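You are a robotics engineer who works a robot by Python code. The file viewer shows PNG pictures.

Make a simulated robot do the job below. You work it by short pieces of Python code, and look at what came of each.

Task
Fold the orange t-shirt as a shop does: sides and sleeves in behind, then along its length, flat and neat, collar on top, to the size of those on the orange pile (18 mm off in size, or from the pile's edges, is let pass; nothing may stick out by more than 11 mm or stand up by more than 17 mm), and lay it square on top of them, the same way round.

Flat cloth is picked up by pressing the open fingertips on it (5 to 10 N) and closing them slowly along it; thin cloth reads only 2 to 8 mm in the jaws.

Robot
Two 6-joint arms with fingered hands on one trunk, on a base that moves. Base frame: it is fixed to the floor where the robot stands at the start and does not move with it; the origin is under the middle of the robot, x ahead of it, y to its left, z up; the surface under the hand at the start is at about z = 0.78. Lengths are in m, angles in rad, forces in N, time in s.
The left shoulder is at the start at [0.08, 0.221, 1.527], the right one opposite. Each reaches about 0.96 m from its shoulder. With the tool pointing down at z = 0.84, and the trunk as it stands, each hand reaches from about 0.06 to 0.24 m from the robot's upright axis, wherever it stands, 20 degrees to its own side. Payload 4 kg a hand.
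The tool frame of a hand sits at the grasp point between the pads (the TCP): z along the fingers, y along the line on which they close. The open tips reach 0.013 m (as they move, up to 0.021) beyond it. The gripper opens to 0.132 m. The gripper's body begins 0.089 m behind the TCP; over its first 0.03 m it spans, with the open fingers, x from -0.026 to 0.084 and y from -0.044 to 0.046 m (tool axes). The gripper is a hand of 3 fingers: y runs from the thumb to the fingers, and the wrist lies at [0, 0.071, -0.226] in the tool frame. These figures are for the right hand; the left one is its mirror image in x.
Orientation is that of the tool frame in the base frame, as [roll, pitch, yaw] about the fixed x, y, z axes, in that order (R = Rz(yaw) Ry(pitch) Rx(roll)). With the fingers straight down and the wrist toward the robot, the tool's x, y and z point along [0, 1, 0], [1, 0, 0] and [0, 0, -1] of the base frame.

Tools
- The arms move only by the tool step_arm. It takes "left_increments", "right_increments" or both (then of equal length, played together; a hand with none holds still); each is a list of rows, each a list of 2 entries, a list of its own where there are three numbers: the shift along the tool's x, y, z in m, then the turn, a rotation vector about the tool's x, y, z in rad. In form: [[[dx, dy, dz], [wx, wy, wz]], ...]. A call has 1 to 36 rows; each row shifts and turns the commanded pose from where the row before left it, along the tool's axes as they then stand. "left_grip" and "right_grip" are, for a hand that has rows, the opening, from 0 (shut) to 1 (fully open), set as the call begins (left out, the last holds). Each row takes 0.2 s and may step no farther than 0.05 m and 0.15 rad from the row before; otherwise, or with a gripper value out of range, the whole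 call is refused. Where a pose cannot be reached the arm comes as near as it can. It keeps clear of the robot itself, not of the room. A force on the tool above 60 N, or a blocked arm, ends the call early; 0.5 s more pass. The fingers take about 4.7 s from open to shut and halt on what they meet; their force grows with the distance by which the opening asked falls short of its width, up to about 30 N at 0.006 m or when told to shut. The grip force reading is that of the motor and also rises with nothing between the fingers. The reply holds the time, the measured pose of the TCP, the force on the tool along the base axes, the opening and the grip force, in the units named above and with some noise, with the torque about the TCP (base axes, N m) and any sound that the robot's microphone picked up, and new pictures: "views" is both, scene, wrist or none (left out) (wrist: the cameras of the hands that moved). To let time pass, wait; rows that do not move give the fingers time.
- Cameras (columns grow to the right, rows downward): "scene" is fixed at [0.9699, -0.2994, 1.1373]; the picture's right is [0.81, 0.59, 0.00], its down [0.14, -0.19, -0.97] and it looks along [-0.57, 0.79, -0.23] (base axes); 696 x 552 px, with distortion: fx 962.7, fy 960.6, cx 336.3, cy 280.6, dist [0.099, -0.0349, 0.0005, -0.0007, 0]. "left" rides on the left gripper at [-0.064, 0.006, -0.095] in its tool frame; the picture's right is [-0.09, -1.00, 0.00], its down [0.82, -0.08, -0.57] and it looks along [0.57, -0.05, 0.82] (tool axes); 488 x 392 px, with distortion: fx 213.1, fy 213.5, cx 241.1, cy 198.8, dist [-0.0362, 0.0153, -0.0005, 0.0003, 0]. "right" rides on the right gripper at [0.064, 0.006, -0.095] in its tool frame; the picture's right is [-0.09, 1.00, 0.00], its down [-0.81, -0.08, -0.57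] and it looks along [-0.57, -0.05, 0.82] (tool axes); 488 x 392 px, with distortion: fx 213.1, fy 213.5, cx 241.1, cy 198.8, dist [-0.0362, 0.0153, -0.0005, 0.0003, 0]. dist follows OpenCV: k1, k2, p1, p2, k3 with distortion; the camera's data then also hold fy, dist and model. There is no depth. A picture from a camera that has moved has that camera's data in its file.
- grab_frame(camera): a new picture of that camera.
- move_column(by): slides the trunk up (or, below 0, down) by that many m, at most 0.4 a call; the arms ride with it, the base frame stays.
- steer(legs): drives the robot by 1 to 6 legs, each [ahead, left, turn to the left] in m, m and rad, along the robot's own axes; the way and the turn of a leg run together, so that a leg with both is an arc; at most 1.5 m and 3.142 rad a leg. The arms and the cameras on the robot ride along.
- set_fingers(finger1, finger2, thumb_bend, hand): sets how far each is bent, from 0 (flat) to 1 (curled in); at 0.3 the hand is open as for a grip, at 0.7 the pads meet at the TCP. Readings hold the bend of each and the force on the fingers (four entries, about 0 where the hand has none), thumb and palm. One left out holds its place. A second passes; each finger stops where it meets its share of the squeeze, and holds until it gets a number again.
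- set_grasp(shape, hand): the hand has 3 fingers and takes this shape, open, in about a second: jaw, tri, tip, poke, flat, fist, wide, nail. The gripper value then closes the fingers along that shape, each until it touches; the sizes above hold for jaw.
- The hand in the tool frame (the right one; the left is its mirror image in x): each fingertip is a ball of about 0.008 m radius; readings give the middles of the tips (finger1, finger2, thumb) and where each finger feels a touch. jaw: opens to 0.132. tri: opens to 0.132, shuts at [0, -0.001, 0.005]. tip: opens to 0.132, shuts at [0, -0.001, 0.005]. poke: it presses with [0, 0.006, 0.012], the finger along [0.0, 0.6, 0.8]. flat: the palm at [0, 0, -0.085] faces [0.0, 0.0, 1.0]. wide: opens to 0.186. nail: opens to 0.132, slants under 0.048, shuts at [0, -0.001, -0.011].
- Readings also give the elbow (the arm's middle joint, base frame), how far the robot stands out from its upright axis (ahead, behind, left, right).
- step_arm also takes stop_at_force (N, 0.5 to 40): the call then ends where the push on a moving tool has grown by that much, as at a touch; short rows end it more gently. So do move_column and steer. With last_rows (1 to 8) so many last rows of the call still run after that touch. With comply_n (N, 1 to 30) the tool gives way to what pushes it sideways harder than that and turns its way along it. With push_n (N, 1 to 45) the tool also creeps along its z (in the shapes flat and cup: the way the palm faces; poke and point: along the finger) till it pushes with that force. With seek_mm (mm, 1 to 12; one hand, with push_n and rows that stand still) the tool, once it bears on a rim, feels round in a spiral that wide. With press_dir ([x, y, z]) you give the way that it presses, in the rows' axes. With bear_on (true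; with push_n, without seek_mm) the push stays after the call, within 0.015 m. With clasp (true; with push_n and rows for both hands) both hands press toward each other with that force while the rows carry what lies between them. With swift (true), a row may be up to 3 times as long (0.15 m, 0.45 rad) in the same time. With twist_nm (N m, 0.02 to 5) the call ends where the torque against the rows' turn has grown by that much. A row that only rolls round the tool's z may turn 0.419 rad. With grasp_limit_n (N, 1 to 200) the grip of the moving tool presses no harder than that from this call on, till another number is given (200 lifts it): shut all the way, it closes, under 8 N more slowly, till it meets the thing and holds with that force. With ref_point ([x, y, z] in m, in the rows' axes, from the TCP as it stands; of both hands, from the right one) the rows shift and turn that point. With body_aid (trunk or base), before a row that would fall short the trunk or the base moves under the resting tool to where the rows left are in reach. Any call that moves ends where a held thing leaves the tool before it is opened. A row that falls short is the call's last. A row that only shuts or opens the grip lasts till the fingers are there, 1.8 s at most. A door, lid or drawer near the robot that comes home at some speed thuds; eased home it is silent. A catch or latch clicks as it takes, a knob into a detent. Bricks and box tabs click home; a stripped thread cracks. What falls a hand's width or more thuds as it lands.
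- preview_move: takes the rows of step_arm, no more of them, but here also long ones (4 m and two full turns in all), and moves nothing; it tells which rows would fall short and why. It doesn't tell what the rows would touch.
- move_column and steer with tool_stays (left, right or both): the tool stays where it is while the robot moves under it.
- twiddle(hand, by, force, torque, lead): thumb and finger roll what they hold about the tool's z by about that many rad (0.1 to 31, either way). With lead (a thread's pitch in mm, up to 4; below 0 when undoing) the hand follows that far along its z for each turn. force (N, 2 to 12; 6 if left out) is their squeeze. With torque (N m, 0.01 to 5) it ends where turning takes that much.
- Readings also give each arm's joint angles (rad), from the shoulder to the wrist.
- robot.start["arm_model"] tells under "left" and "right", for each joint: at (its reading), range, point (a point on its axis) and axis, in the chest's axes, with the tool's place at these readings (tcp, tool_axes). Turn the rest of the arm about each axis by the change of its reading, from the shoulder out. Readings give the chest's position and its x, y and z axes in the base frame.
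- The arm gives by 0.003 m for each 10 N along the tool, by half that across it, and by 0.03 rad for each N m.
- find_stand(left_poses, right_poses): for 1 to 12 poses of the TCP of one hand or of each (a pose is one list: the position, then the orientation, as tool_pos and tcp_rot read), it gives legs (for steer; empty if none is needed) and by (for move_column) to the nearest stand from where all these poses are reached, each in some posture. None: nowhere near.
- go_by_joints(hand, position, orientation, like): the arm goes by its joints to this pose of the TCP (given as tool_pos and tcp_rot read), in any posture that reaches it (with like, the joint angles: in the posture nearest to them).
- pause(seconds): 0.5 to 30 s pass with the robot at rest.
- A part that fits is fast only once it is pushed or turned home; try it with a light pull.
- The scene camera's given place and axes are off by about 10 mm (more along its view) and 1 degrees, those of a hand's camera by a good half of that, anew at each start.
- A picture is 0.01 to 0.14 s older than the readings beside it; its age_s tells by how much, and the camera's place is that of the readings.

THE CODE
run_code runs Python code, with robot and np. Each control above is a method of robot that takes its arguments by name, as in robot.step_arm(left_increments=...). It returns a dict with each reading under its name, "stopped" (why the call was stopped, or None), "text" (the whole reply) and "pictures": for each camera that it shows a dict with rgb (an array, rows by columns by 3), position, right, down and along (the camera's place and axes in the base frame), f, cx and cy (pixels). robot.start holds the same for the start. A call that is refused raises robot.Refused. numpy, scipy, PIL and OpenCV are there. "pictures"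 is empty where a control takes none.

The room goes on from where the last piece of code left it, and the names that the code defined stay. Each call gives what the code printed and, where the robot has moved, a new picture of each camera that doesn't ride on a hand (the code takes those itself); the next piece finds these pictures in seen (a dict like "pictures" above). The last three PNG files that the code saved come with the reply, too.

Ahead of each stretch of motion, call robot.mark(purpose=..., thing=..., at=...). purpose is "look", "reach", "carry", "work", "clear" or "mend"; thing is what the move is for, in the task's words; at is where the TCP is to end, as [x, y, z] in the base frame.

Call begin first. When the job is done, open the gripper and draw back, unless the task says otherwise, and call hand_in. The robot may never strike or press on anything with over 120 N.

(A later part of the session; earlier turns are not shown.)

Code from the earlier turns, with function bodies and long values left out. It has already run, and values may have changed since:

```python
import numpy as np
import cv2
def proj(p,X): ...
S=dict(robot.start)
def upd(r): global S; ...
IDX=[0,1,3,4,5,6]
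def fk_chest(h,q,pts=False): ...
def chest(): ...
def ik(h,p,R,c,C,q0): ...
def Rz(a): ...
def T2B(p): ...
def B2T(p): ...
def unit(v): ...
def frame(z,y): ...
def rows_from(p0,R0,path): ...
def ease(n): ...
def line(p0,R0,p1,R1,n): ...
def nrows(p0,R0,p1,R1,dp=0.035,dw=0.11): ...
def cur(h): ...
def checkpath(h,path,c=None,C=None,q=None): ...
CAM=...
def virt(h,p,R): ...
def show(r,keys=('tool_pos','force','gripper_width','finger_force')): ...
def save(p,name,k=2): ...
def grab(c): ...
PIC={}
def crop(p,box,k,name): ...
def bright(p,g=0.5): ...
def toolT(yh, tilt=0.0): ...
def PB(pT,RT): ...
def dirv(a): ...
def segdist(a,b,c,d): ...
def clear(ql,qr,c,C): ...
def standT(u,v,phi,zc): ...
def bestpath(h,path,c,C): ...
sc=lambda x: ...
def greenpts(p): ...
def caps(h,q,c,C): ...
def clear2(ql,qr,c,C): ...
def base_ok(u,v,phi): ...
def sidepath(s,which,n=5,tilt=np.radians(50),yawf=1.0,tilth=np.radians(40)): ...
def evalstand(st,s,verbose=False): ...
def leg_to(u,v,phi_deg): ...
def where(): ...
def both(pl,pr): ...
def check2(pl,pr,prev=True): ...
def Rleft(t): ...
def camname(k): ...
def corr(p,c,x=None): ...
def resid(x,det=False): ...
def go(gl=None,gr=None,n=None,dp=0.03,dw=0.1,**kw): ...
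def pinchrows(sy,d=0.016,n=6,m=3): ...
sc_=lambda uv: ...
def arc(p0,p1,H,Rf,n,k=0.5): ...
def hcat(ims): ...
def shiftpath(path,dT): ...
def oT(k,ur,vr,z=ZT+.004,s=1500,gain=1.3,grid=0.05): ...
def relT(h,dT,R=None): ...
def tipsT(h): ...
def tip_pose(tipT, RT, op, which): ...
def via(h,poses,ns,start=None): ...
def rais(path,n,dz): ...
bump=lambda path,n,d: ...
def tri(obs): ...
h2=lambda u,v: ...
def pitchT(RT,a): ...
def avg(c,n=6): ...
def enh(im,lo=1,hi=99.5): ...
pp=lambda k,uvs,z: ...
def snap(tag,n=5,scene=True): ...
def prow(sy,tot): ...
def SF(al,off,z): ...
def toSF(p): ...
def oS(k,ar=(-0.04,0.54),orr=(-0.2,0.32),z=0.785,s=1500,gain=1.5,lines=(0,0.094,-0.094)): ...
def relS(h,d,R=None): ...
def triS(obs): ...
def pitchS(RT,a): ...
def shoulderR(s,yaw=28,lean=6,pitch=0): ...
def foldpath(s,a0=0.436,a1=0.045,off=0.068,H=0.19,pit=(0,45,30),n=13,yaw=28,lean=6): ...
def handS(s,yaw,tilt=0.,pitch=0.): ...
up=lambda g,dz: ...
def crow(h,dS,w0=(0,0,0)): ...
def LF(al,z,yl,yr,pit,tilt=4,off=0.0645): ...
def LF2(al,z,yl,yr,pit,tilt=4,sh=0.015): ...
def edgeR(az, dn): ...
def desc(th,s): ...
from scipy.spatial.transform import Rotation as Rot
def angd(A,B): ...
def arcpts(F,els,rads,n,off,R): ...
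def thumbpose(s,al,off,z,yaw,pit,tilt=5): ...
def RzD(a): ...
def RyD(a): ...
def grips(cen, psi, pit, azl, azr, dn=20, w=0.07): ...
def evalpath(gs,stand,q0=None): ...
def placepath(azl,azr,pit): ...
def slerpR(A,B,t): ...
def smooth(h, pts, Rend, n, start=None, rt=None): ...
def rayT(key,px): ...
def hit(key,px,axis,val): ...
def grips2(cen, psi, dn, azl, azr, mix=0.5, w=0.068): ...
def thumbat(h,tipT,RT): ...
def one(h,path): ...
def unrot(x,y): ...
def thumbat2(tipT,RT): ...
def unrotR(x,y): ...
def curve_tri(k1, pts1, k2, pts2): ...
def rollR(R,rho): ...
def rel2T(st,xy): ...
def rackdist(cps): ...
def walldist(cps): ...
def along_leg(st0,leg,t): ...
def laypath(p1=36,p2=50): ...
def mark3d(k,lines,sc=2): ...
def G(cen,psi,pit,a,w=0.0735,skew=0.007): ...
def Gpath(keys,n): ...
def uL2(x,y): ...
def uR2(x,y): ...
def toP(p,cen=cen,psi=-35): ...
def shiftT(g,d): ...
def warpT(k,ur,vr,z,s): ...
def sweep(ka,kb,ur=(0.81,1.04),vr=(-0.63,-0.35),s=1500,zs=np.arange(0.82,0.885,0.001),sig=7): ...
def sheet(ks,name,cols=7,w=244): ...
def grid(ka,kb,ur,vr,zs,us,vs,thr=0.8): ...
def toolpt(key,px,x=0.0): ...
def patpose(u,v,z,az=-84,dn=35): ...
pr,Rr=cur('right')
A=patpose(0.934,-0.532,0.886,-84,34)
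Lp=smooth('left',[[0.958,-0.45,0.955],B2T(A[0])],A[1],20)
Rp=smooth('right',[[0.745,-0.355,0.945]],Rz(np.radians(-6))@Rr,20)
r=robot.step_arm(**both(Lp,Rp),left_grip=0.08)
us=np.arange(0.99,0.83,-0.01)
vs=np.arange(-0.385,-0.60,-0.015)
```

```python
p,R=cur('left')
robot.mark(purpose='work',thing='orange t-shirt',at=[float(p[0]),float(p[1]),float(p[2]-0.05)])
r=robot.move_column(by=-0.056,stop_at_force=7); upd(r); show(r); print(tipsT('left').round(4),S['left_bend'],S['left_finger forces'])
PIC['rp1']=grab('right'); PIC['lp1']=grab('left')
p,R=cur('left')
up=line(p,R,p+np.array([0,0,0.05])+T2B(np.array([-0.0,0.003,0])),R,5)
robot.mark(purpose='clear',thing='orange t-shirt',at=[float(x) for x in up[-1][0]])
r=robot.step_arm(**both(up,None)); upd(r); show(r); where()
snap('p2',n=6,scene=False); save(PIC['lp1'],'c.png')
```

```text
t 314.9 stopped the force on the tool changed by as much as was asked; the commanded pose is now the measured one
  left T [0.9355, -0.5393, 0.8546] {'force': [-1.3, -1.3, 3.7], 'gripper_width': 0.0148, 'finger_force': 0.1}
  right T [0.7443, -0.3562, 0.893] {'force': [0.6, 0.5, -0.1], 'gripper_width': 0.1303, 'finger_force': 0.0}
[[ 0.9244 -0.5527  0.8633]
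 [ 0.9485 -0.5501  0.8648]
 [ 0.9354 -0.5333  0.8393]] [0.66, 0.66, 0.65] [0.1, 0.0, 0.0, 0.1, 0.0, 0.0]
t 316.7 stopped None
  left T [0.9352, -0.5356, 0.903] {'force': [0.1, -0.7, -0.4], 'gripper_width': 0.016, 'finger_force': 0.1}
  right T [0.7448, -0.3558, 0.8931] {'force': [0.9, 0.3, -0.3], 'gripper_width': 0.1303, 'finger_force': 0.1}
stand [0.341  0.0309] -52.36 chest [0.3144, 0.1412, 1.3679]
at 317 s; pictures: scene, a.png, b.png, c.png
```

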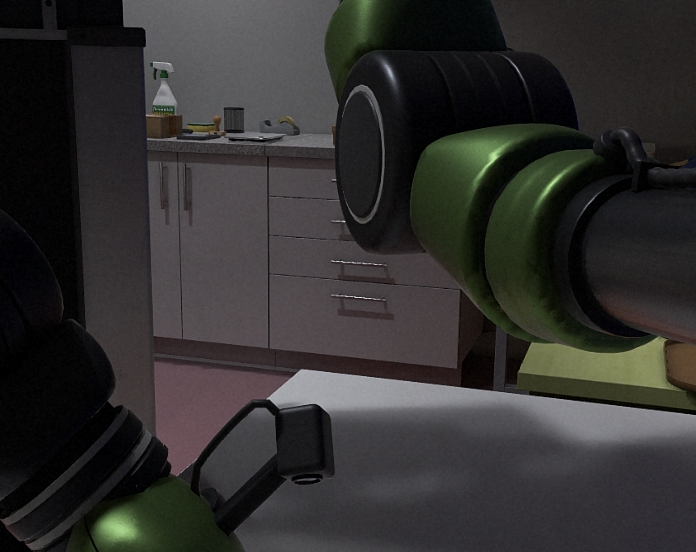

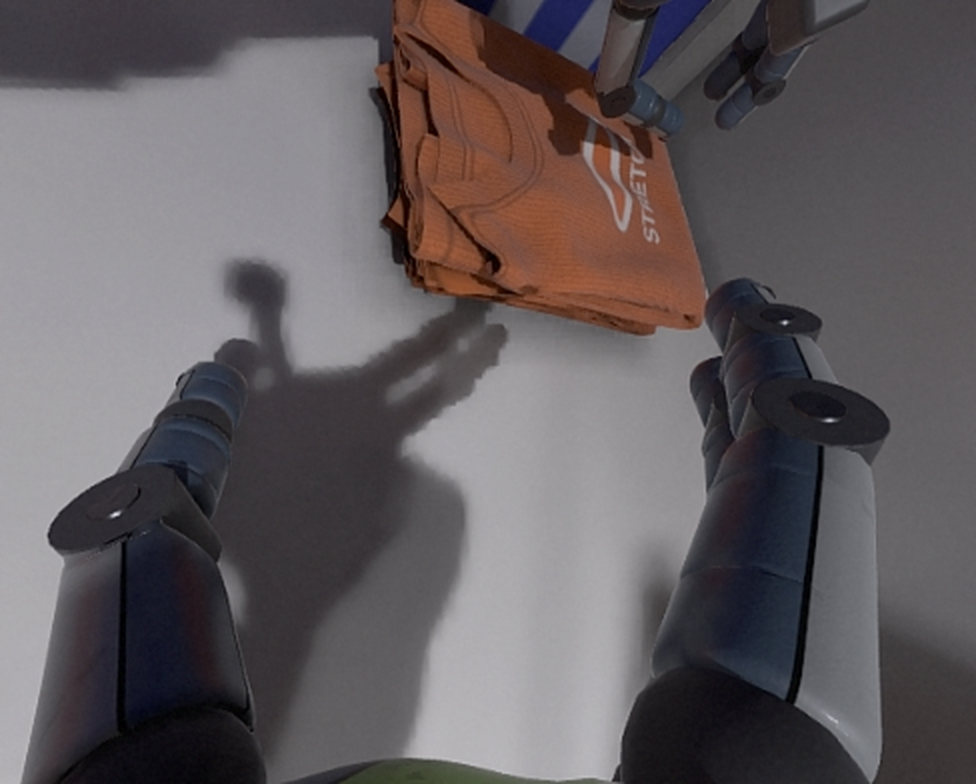

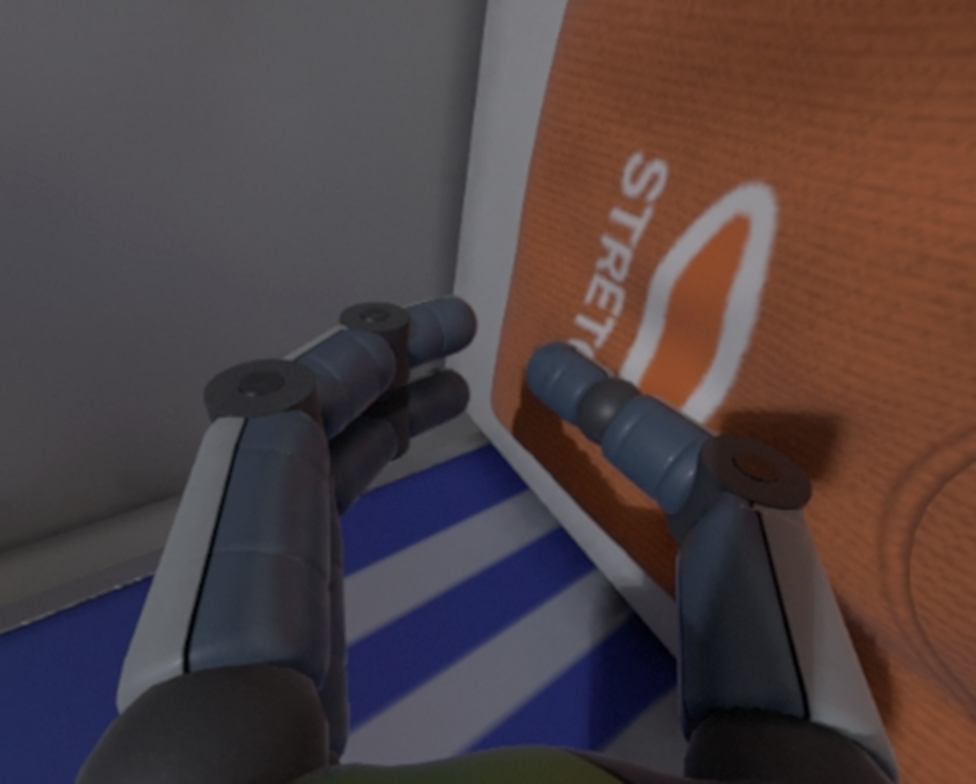

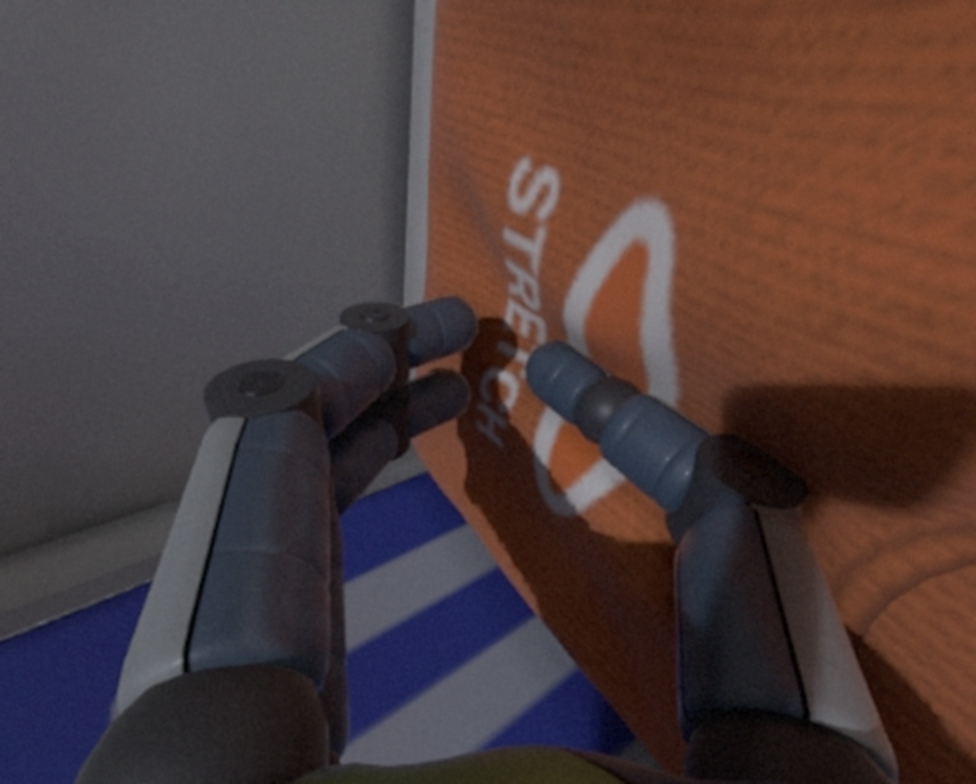

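```python
us=np.arange(0.99,0.83,-0.01); vs=np.arange(-0.385,-0.60,-0.015)
grid('lp2','rp2',(0.81,1.04),(-0.63,-0.35),np.arange(0.825,0.868,0.001),us,vs,0.8)
crop(bright(PIC['rp2'],0.8),(180,0,360,175),6,'a.png')
hcat([oT('lp0',(0.81,1.04),(-0.63,-0.36),z=0.845,s=2400,gain=1.3),oT('lp2',(0.81,1.04),(-0.63,-0.36),z=0.845,s=2400,gain=1.3),oT('rp2',(0.81,1.04),(-0.63,-0.36),z=0.845,s=2400,gain=1.3)]).save('b.png')
```

```text
-0.39 -0.40 -0.42 -0.43 -0.45 -0.46 -0.48 -0.49 -0.51 -0.52 -0.54 -0.55 -0.57 -0.58 -0.60
0.990     .     .     .     .     .     .     .     .     .     .     .     .     .     .     .
0.980     .     .     .     .     .     .     .     .     .     .     .     .     .     .     .
0.970     .     .     .     .     .     .     .     .     .     .     .     .     .   851     .
0.960     .     .     .     .     .     .     .     .     .     .     .     .     .     .     .
0.950     .     .     .     .     .     .     .     .     .     .     .     .     .     .     .
0.940     .     .     .     .     .     .     .     .   843     .   844     .     .     .     .
0.930     .     .     .     .     .     .   843     .   844   843   828     .   846     .     .
0.920     .     .     .     .     .     .   844     .     .     .     .     .     .     .     .
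0.910     .     .     .     .     .     .     .     .     .     .   847     .     .     .     .
0.900     .     .     .     .     .     .     .     .   849   848   847     .     .     .     .
0.890     .     .     .     .     .     .     .     .     .     .   845     .     .     .     .
0.880     .     .     .     .     .     .     .     .     .     .     .     .     .     .     .
0.870     .     .     .     .     .     .     .     .     .     .     .     .     .     .     .
0.860     .     .     .     .     .     .     .     .     .     .     .     .     .     .     .
0.850     .     .     .     .     .     .     .     .     .     .     .     .     .     .     .
0.840     .     .     .     .     .     .     .     .     .     .     .     .     .     .     .
0.830     .     .     .     .     .     .     .     .     .     .     .     .     .     .     .
at 317 s; pictures: a.png, b.png
```

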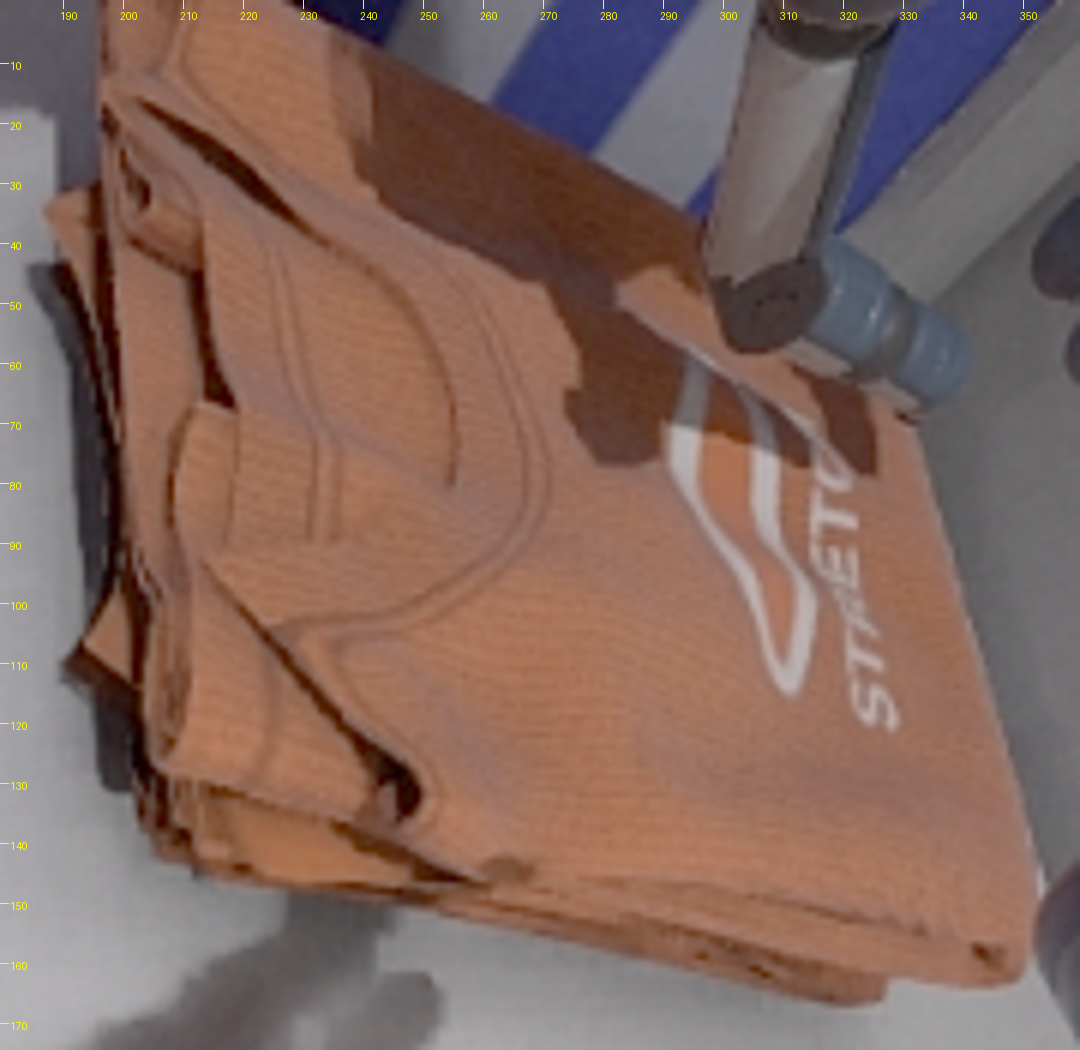

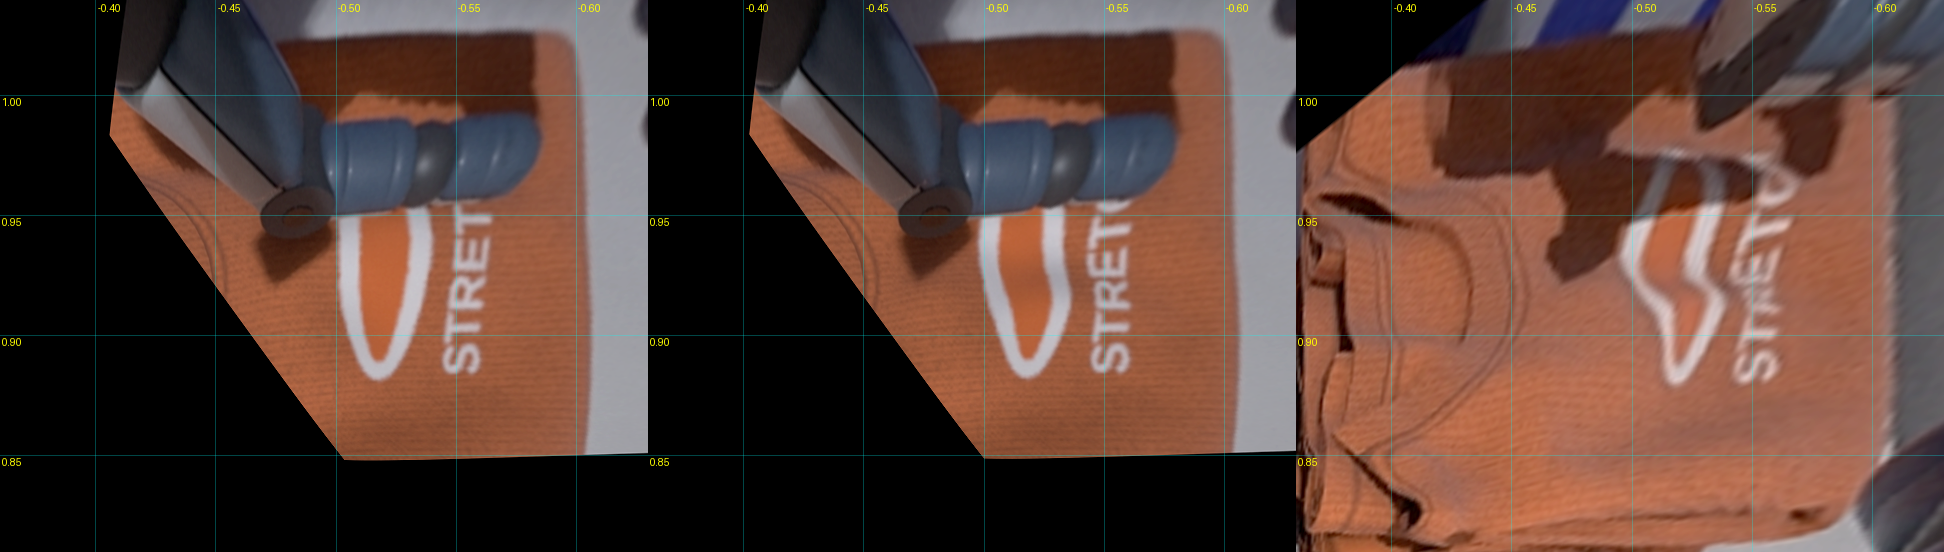

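```python
print('hole',tri([('rp0',(316.5,172)),('rp2',(344,158))]))
print('R shoulder',tri([('rp0',(223.3,158.5)),('rp2',(249.5,133)),('rx1',(222,237.5))]))
print('R neck',tri([('rp0',(195.5,122.5)),('rp2',(212.7,92.3)),('rx1',(196,197))]))
print('R hem',tri([('rp0',(190,152)),('rp2',(206,128)),('rx1',(187.5,224.5))]))
print('pile corner',tri([('rp0',(303,177.5)),('rp2',(326.5,166))]))
for k,pxs in (('rp2',((333,72),(339,95),(345,118),(350,138),(352.5,150))),('rp0',((310,100),(315,118),(320,140),(323,160),(323.5,170))),('lp2',((283,0),(275,30),(267,65),(259,110),(252,160),(247,195))),('rx1',((316,140),(320.5,160),(324,180),(327,200),(329,220),(328.7,233)))):
    print(k,[hit(k,px,2,0.85).tolist()[:2] for px in pxs])
def sweep2(ka,kb,ur,vr,zs,s=3000,s1=1.0,s2=4,sig=14):
    out=[]
    for z in zs:
        a,oa=warpT(ka,ur,vr,z,s); b,ob=warpT(kb,ur,vr,z,s)
        hp=lambda x:cv2.GaussianBlur(x,(0,0),s1)-cv2.GaussianBlur(x,(0,0),s2)
        a=hp(a);b=hp(b); Gs=lambda x:cv2.GaussianBlur(x,(0,0),sig)
        out.append(np.where(oa&ob,Gs(a*b)/np.sqrt(Gs(a*a)*Gs(b*b)+1e-12),0))
    return np.array(out)
zs=np.arange(0.83,0.866,0.0005); ur=(0.81,0.92); vr=(-0.62,-0.39)
o=sweep2('lp0','rx1',ur,vr,zs,s1=2,s2=8,sig=22)+sweep2('rp0','rx1',ur,vr,zs,s1=2,s2=8,sig=22)
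for u in np.arange(0.9,0.825,-0.01):
    i=int((ur[1]-u)*3000); print('%.2f'%u,' '.join('%d(%.1f)'%(round(1000*zs[o[:,i,int((vr[1]-v)*3000)].argmax()]),o[:,i,int((vr[1]-v)*3000)].max()) for v in np.arange(-0.44,-0.59,-0.02)))
```

```text
hole (array([ 0.8348, -0.593 ,  0.8341]), [0.0005, 0.0005])
R shoulder (array([ 0.8184, -0.4053,  0.8524]), [0.0007, 0.0005, 0.0002])
R neck (array([ 0.863 , -0.3772,  0.8427]), [0.0009, 0.0012, 0.0008])
R hem (array([ 0.8357, -0.3766,  0.8224]), [0.0005, 0.0006, 0.0002])
pile corner (array([ 0.84  , -0.6019,  0.7972]), [0.0, 0.0])
rp2 [[0.988, -0.601], [0.94, -0.598], [0.896, -0.596], [0.861, -0.594], [0.84, -0.591]]
rp0 [[0.972, -0.599], [0.933, -0.601], [0.888, -0.6], [0.85, -0.595], [0.831, -0.59]]
lp2 [[0.852, -0.598], [0.867, -0.6], [0.888, -0.601], [0.92, -0.601], [0.965, -0.597], [1.006, -0.593]]
rx1 [[1.006, -0.595], [0.966, -0.599], [0.928, -0.6], [0.892, -0.599], [0.858, -0.596], [0.837, -0.591]]
0.90 859(0.4) 847(0.6) 853(0.6) 850(1.8) 848(1.8) 846(1.6) 844(1.5) 842(0.9)
0.89 846(0.2) 851(0.4) 854(0.6) 849(1.5) 847(1.8) 845(1.6) 845(1.5) 843(0.9)
0.88 846(0.3) 852(0.4) 853(0.5) 848(1.0) 846(1.6) 844(1.5) 845(1.4) 853(0.8)
0.87 848(0.4) 851(0.5) 850(0.3) 848(0.7) 845(1.1) 844(0.8) 844(0.9) 856(0.7)
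0.86 849(0.2) 849(0.4) 847(0.3) 843(0.4) 846(0.3) 846(0.3) 866(0.3) 857(0.8)
0.85 850(0.2) 848(0.3) 847(0.4) 846(0.4) 852(0.3) 851(0.3) 866(0.4) 860(0.8)
0.84 850(0.1) 848(0.3) 849(0.5) 849(0.4) 849(0.3) 849(0.3) 866(0.5) 863(0.8)
0.83 831(0.4) 848(0.2) 833(0.2) 835(0.3) 848(0.5) 848(0.4) 844(0.2) 865(0.6)
at 317 s; pictures: none, as the robot has not moved
```

```python
for k in ['l1','r2','l2','r3','l3','r4','l4','l0','r0','r5','l5']:
    print(k,B2T(corr(PIC[k],camname(k))['position']).round(3))
sheet(['pile0','l1','r2','l2','r3','l3','r4','l4','l0','r0','r5','l5'],'a.png',cols=4,w=400)
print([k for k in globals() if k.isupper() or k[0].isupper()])
```

```text
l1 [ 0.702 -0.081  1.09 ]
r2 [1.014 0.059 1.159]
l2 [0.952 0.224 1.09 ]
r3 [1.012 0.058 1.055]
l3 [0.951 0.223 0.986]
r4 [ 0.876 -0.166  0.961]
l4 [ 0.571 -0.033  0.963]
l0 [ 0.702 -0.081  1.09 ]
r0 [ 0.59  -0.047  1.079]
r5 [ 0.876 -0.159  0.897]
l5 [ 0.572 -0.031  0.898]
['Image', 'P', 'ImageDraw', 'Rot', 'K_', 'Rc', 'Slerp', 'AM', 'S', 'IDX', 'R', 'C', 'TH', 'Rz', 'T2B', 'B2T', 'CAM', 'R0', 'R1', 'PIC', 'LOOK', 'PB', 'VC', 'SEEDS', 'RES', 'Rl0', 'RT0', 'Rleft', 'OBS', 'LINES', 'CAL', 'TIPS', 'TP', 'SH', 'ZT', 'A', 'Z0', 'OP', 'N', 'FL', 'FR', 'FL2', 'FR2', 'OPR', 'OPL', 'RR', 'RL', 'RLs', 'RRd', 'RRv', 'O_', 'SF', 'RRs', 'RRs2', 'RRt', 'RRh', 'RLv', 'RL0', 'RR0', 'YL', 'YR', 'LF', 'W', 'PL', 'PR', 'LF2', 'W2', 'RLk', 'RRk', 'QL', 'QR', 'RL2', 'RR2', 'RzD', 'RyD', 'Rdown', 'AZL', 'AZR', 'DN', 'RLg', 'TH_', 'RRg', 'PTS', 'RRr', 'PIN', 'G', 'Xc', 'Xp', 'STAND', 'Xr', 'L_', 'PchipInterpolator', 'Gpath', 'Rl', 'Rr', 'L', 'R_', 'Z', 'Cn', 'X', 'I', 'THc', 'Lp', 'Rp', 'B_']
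at 317 s; pictures: a.png
```

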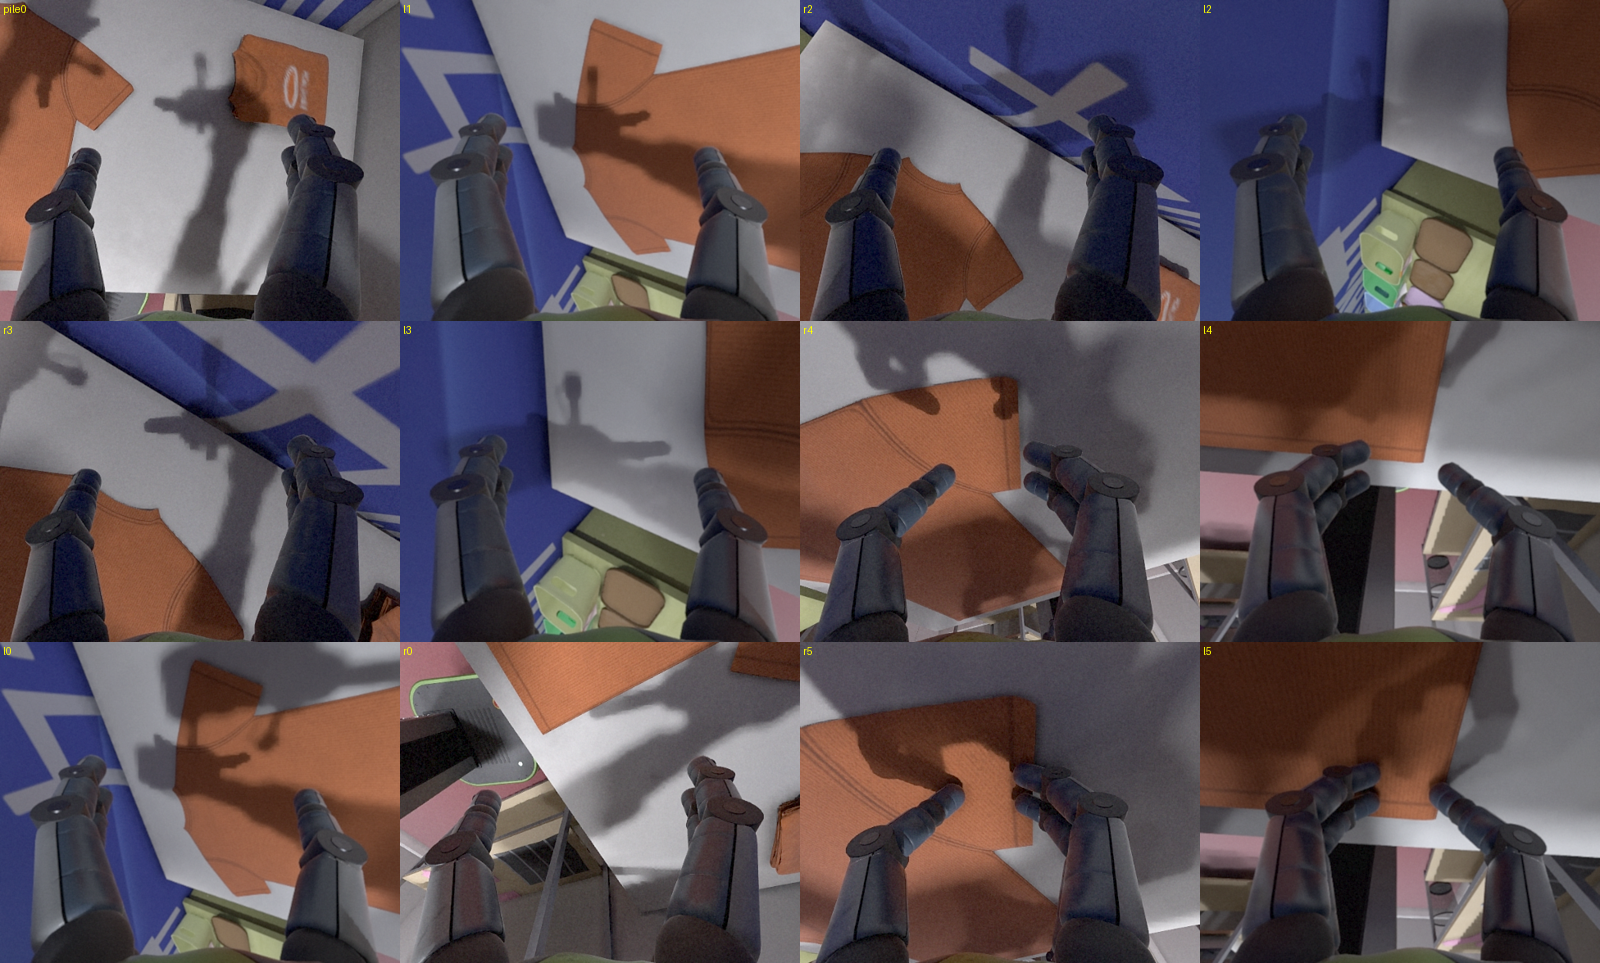

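```python
hcat([oT('l0',(0.42,1.05),(-0.2,0.45),z=0.784,s=900,gain=1.2),oT('r0',(0.42,1.05),(-0.2,0.45),z=0.784,s=900,gain=1.2),oT('r2',(0.42,1.05),(-0.2,0.45),z=0.784,s=900,gain=1.2)]).save('a.png')
crop(bright(PIC['rp2'],0.6),(183,85,275,160),12,'b.png')
crop(bright(PIC['r0'],0.7),(435,180,488,295),8,'c.png')
```

```text
at 317 s; pictures: a.png, b.png, c.png
```

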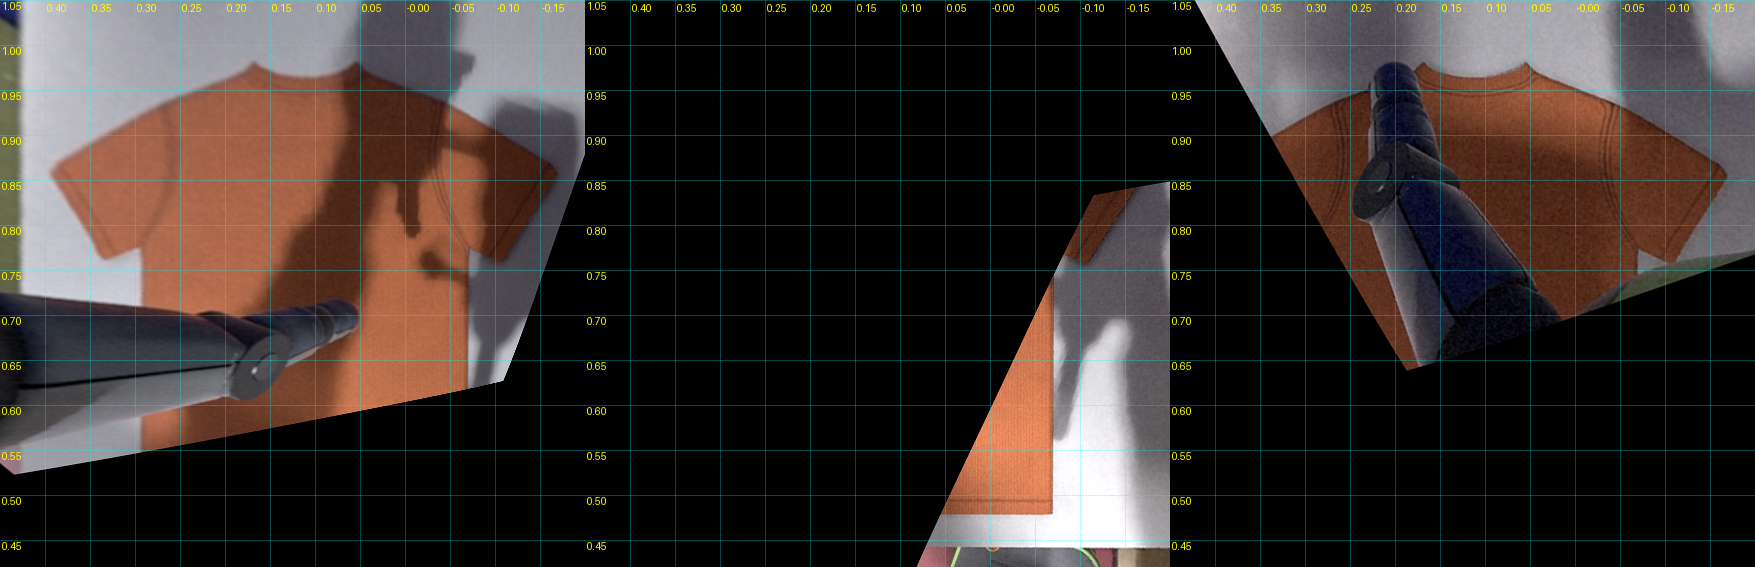

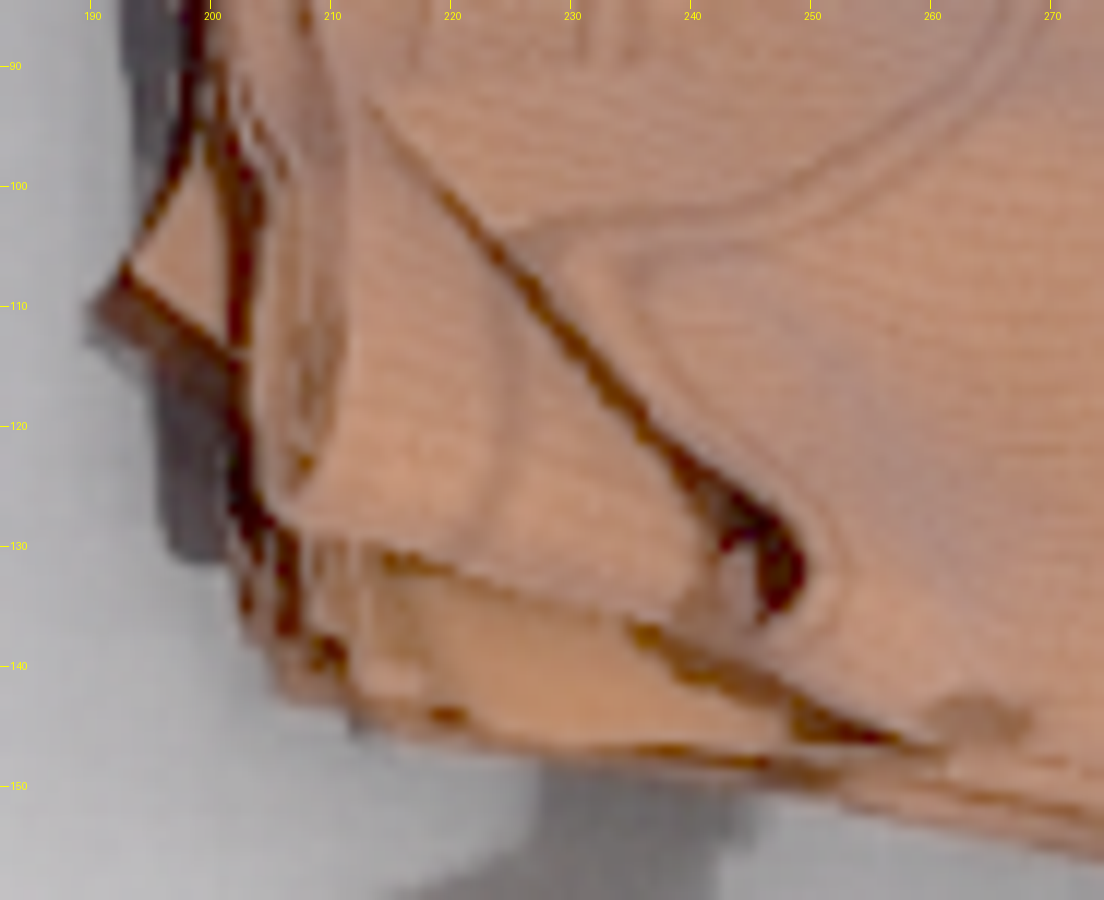

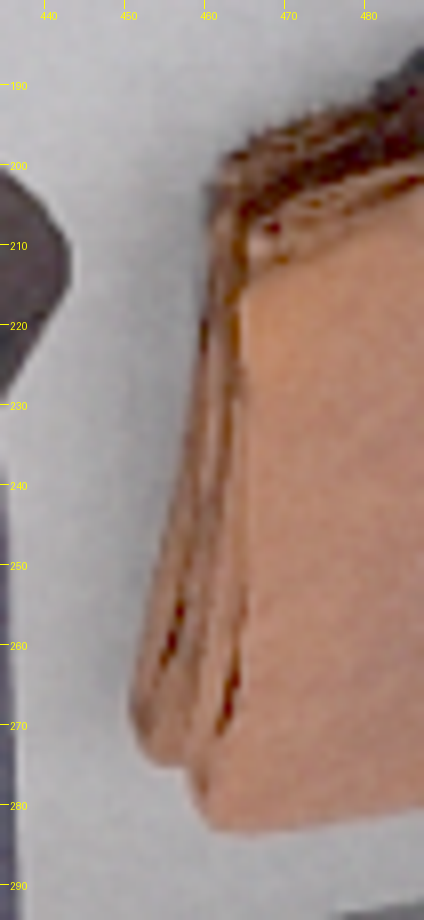

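```python
c,C=chest(); THc=np.array(S['left_fingertips'][2]); print(THc)
pl,Rl=cur('left'); pr,Rr=cur('right')
dn=44
A=patpose(0.848,-0.488,0.872,-88,dn)
Lp=smooth('left',[[0.885,-0.522,0.905],B2T(A[0])],A[1],9)
Rp=smooth('right',[[0.68,-0.345,0.895]],Rz(np.radians(5))@Rr,9)
ol,o_r=check2(Lp,Rp,prev=False)
print(' rack',np.round([rackdist(caps('right',o[0],c,C)) for o in o_r],3))
st=[patpose(u,v,z,-88,dn) for u,v,z in((0.848,-0.482,0.858),(0.849,-0.474,0.848),(0.851,-0.462,0.844),(0.854,-0.448,0.844),(0.857,-0.434,0.844),(0.860,-0.421,0.844),(0.862,-0.413,0.844))]
ol,o_r=check2(Lp+st,Rp+[Rp[-1]]*len(st),prev=False)
p,R=Rp[-1]; q=dict(PIC['rx1']); q['position']=p+R@np.array(CAM['right']['pos'])
for k in('right','down','along'): q[k]=R@np.array(CAM['right'][k])
print(B2T(q['position']).round(3),[proj(q,T2B(np.array([u,v,0.84]))[None,None])[0,0].round(0).tolist() for u,v in((0.82,-0.37),(0.82,-0.61),(1.02,-0.37),(1.02,-0.61),(0.93,-0.51))])
print('R tips',[B2T(p+R@np.array(t)).round(3).tolist() for t in S['right_fingertips']])
p,R=st[-1]; print('L cam',B2T(p+R@np.array(CAM['left']['pos'])).round(3),'knuckle',B2T(p+R@np.array([0,-0.043,-0.045])).round(3))
```

```text
[ 0.0006 -0.0168  0.0042]
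err 0.0 0.0 margin 0.32 0.59 clear [0.09 0.09 0.09 0.09 0.08 0.08 0.09 0.09 0.09]
end q [-0.13  0.52  1.26  0.05 -1.69 -0.48] [-0.41 -0.13  1.98  0.55 -1.39  0.48]
 rack [0.068 0.067 0.065 0.062 0.058 0.056 0.054 0.053 0.052]
err 0.0 0.0 margin 0.3 0.59 clear [0.09 0.09 0.09 0.09 0.08 0.08 0.09 0.09 0.09 0.08 0.08 0.08 0.07 0.07 0.07 0.07]
end q [-0.03  0.35  1.44  0.06 -1.7  -0.58] [-0.41 -0.13  1.98  0.55 -1.39  0.48]
[ 0.642 -0.286  0.986] [[228.0, 86.0], [359.0, 148.0], [225.0, -30.0], [336.0, 57.0], [307.0, 68.0]]
R tips [[0.692, -0.402, 0.945], [0.678, -0.413, 0.929], [0.681, -0.286, 0.849]]
L cam [ 0.796 -0.36   0.929] knuckle [ 0.86  -0.359  0.859]
at 317 s; pictures: none, as the robot has not moved
```

```python
best=None
for ang in (-14,14):
    Re=Rz(np.radians(3))@Rr@Rot.from_rotvec([0,np.radians(ang),0]).as_matrix(); p=T2B(np.array([0.68,-0.35,0.905]))
    q=dict(PIC['rx1']); q['position']=p+Re@np.array(CAM['right']['pos'])
    for k in('right','down','along'): q[k]=Re@np.array(CAM['right'][k])
    px=[proj(q,T2B(np.array([u,v,0.84]))[None,None])[0,0].round(0).tolist() for u,v in((0.82,-0.37),(0.82,-0.61),(1.02,-0.37),(1.02,-0.61))]
    print(ang,B2T(q['position']).round(3),px)
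    if px[2][1]>0: best=Re
Rp=smooth('right',[[0.68,-0.35,0.905]],best,9)
ol,o_r=check2(Lp,Rp,prev=False); rk=[rackdist(caps('right',o[0],c,C)) for o in o_r]; print(np.round(rk,3))
assert min(rk)>0.02 and max(o[1] for o in o_r)<0.002 and min(o[2] for o in o_r)>0.1
robot.mark(purpose='reach',thing='orange t-shirt',at=[float(x) for x in A[0]])
r=robot.step_arm(**both(Lp,Rp)); upd(r); show(r); print(tipsT('left').round(3)); where()
snap('p3',n=6,scene=False)
```

```text
-14 [ 0.672 -0.287  1.001] [[207.0, 47.0], [353.0, 103.0], [190.0, -168.0], [338.0, -18.0]]
14 [ 0.619 -0.297  0.986] [[220.0, 123.0], [348.0, 181.0], [221.0, 43.0], [320.0, 107.0]]
err 0.0 0.0 margin 0.32 0.64 clear [0.09 0.09 0.09 0.09 0.09 0.1  0.1  0.1  0.09]
end q [-0.13  0.52  1.26  0.05 -1.69 -0.48] [-0.3  -0.17  1.93  0.78 -1.31  0.17]
[0.066 0.064 0.058 0.052 0.047 0.043 0.036 0.03  0.025]
t 319.4 stopped None
  left T [0.8471, -0.4972, 0.8872] {'force': [0.2, -0.6, -0.4], 'gripper_width': 0.016, 'finger_force': 0.0}
  right T [0.6796, -0.35, 0.9049] {'force': [1.1, 1.1, 0.1], 'gripper_width': 0.1303, 'finger_force': 0.1}
[[ 0.835 -0.511  0.894]
 [ 0.859 -0.51   0.895]
 [ 0.847 -0.489  0.872]]
stand [0.341  0.0309] -52.36 chest [0.3136, 0.1411, 1.3679]
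at 319 s; pictures: scene, a.png, b.png
```

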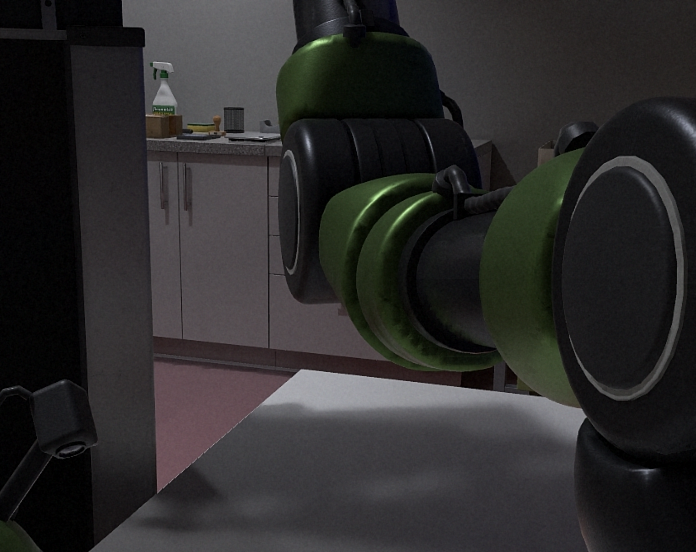

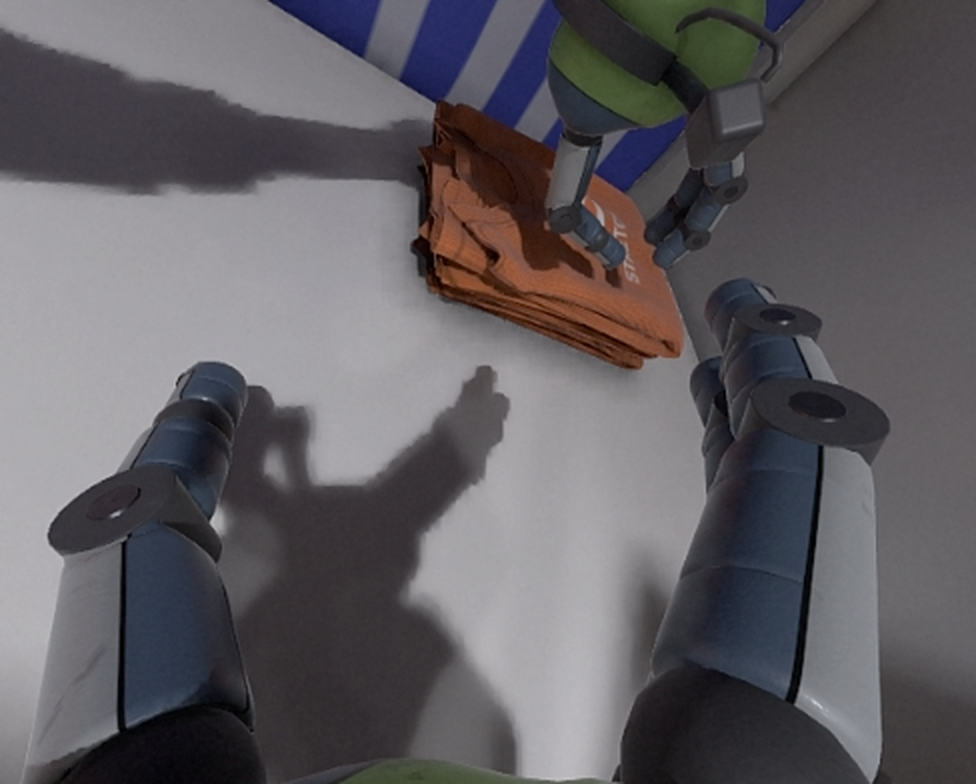

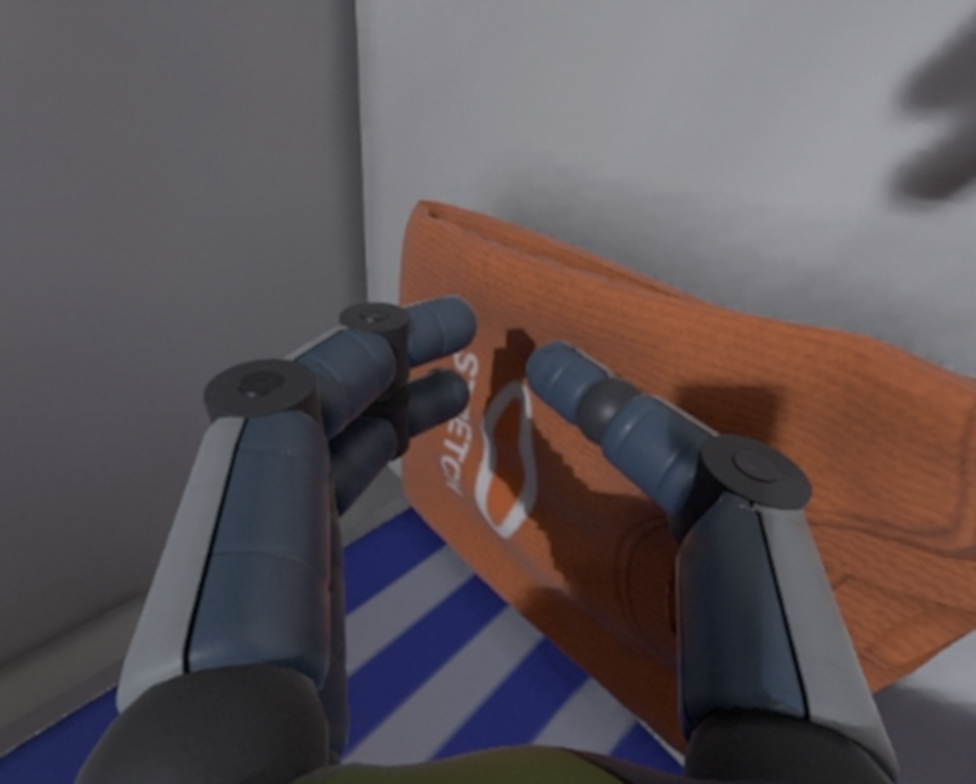

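```python
crop(bright(PIC['rp3'],0.7),(200,42,350,192),7,'a.png')
hcat([oT('lp3',(0.79,1.05),(-0.64,-0.35),z=0.843,s=2400,gain=1.3),oT('rx1',(0.79,1.05),(-0.64,-0.35),z=0.843,s=2400,gain=1.3)]).save('b.png')
print(B2T(corr(PIC['lp3'],'left')['position']).round(3))
for px in ((484,189),(460,178),(435,167),(400,161),(370,154),(340,146),(300,130),(260,113),(230,103),(212,100)):
    print(px,[hit('lp3',px,2,z).tolist() for z in (0.83,0.843)])
```

```text
[ 0.784 -0.432  0.966]
(484, 189) [[0.823, -0.41, 0.83], [0.819, -0.412, 0.843]]
(460, 178) [[0.822, -0.419, 0.83], [0.818, -0.42, 0.843]]
(435, 167) [[0.821, -0.429, 0.83], [0.818, -0.43, 0.843]]
(400, 161) [[0.824, -0.444, 0.83], [0.821, -0.443, 0.843]]
(370, 154) [[0.827, -0.459, 0.83], [0.823, -0.456, 0.843]]
(340, 146) [[0.829, -0.477, 0.83], [0.825, -0.472, 0.843]]
(300, 130) [[0.829, -0.507, 0.83], [0.824, -0.5, 0.843]]
(260, 113) [[0.828, -0.545, 0.83], [0.824, -0.534, 0.843]]
(230, 103) [[0.829, -0.581, 0.83], [0.825, -0.567, 0.843]]
(212, 100) [[0.832, -0.607, 0.83], [0.828, -0.59, 0.843]]
at 319 s; pictures: a.png, b.png
```

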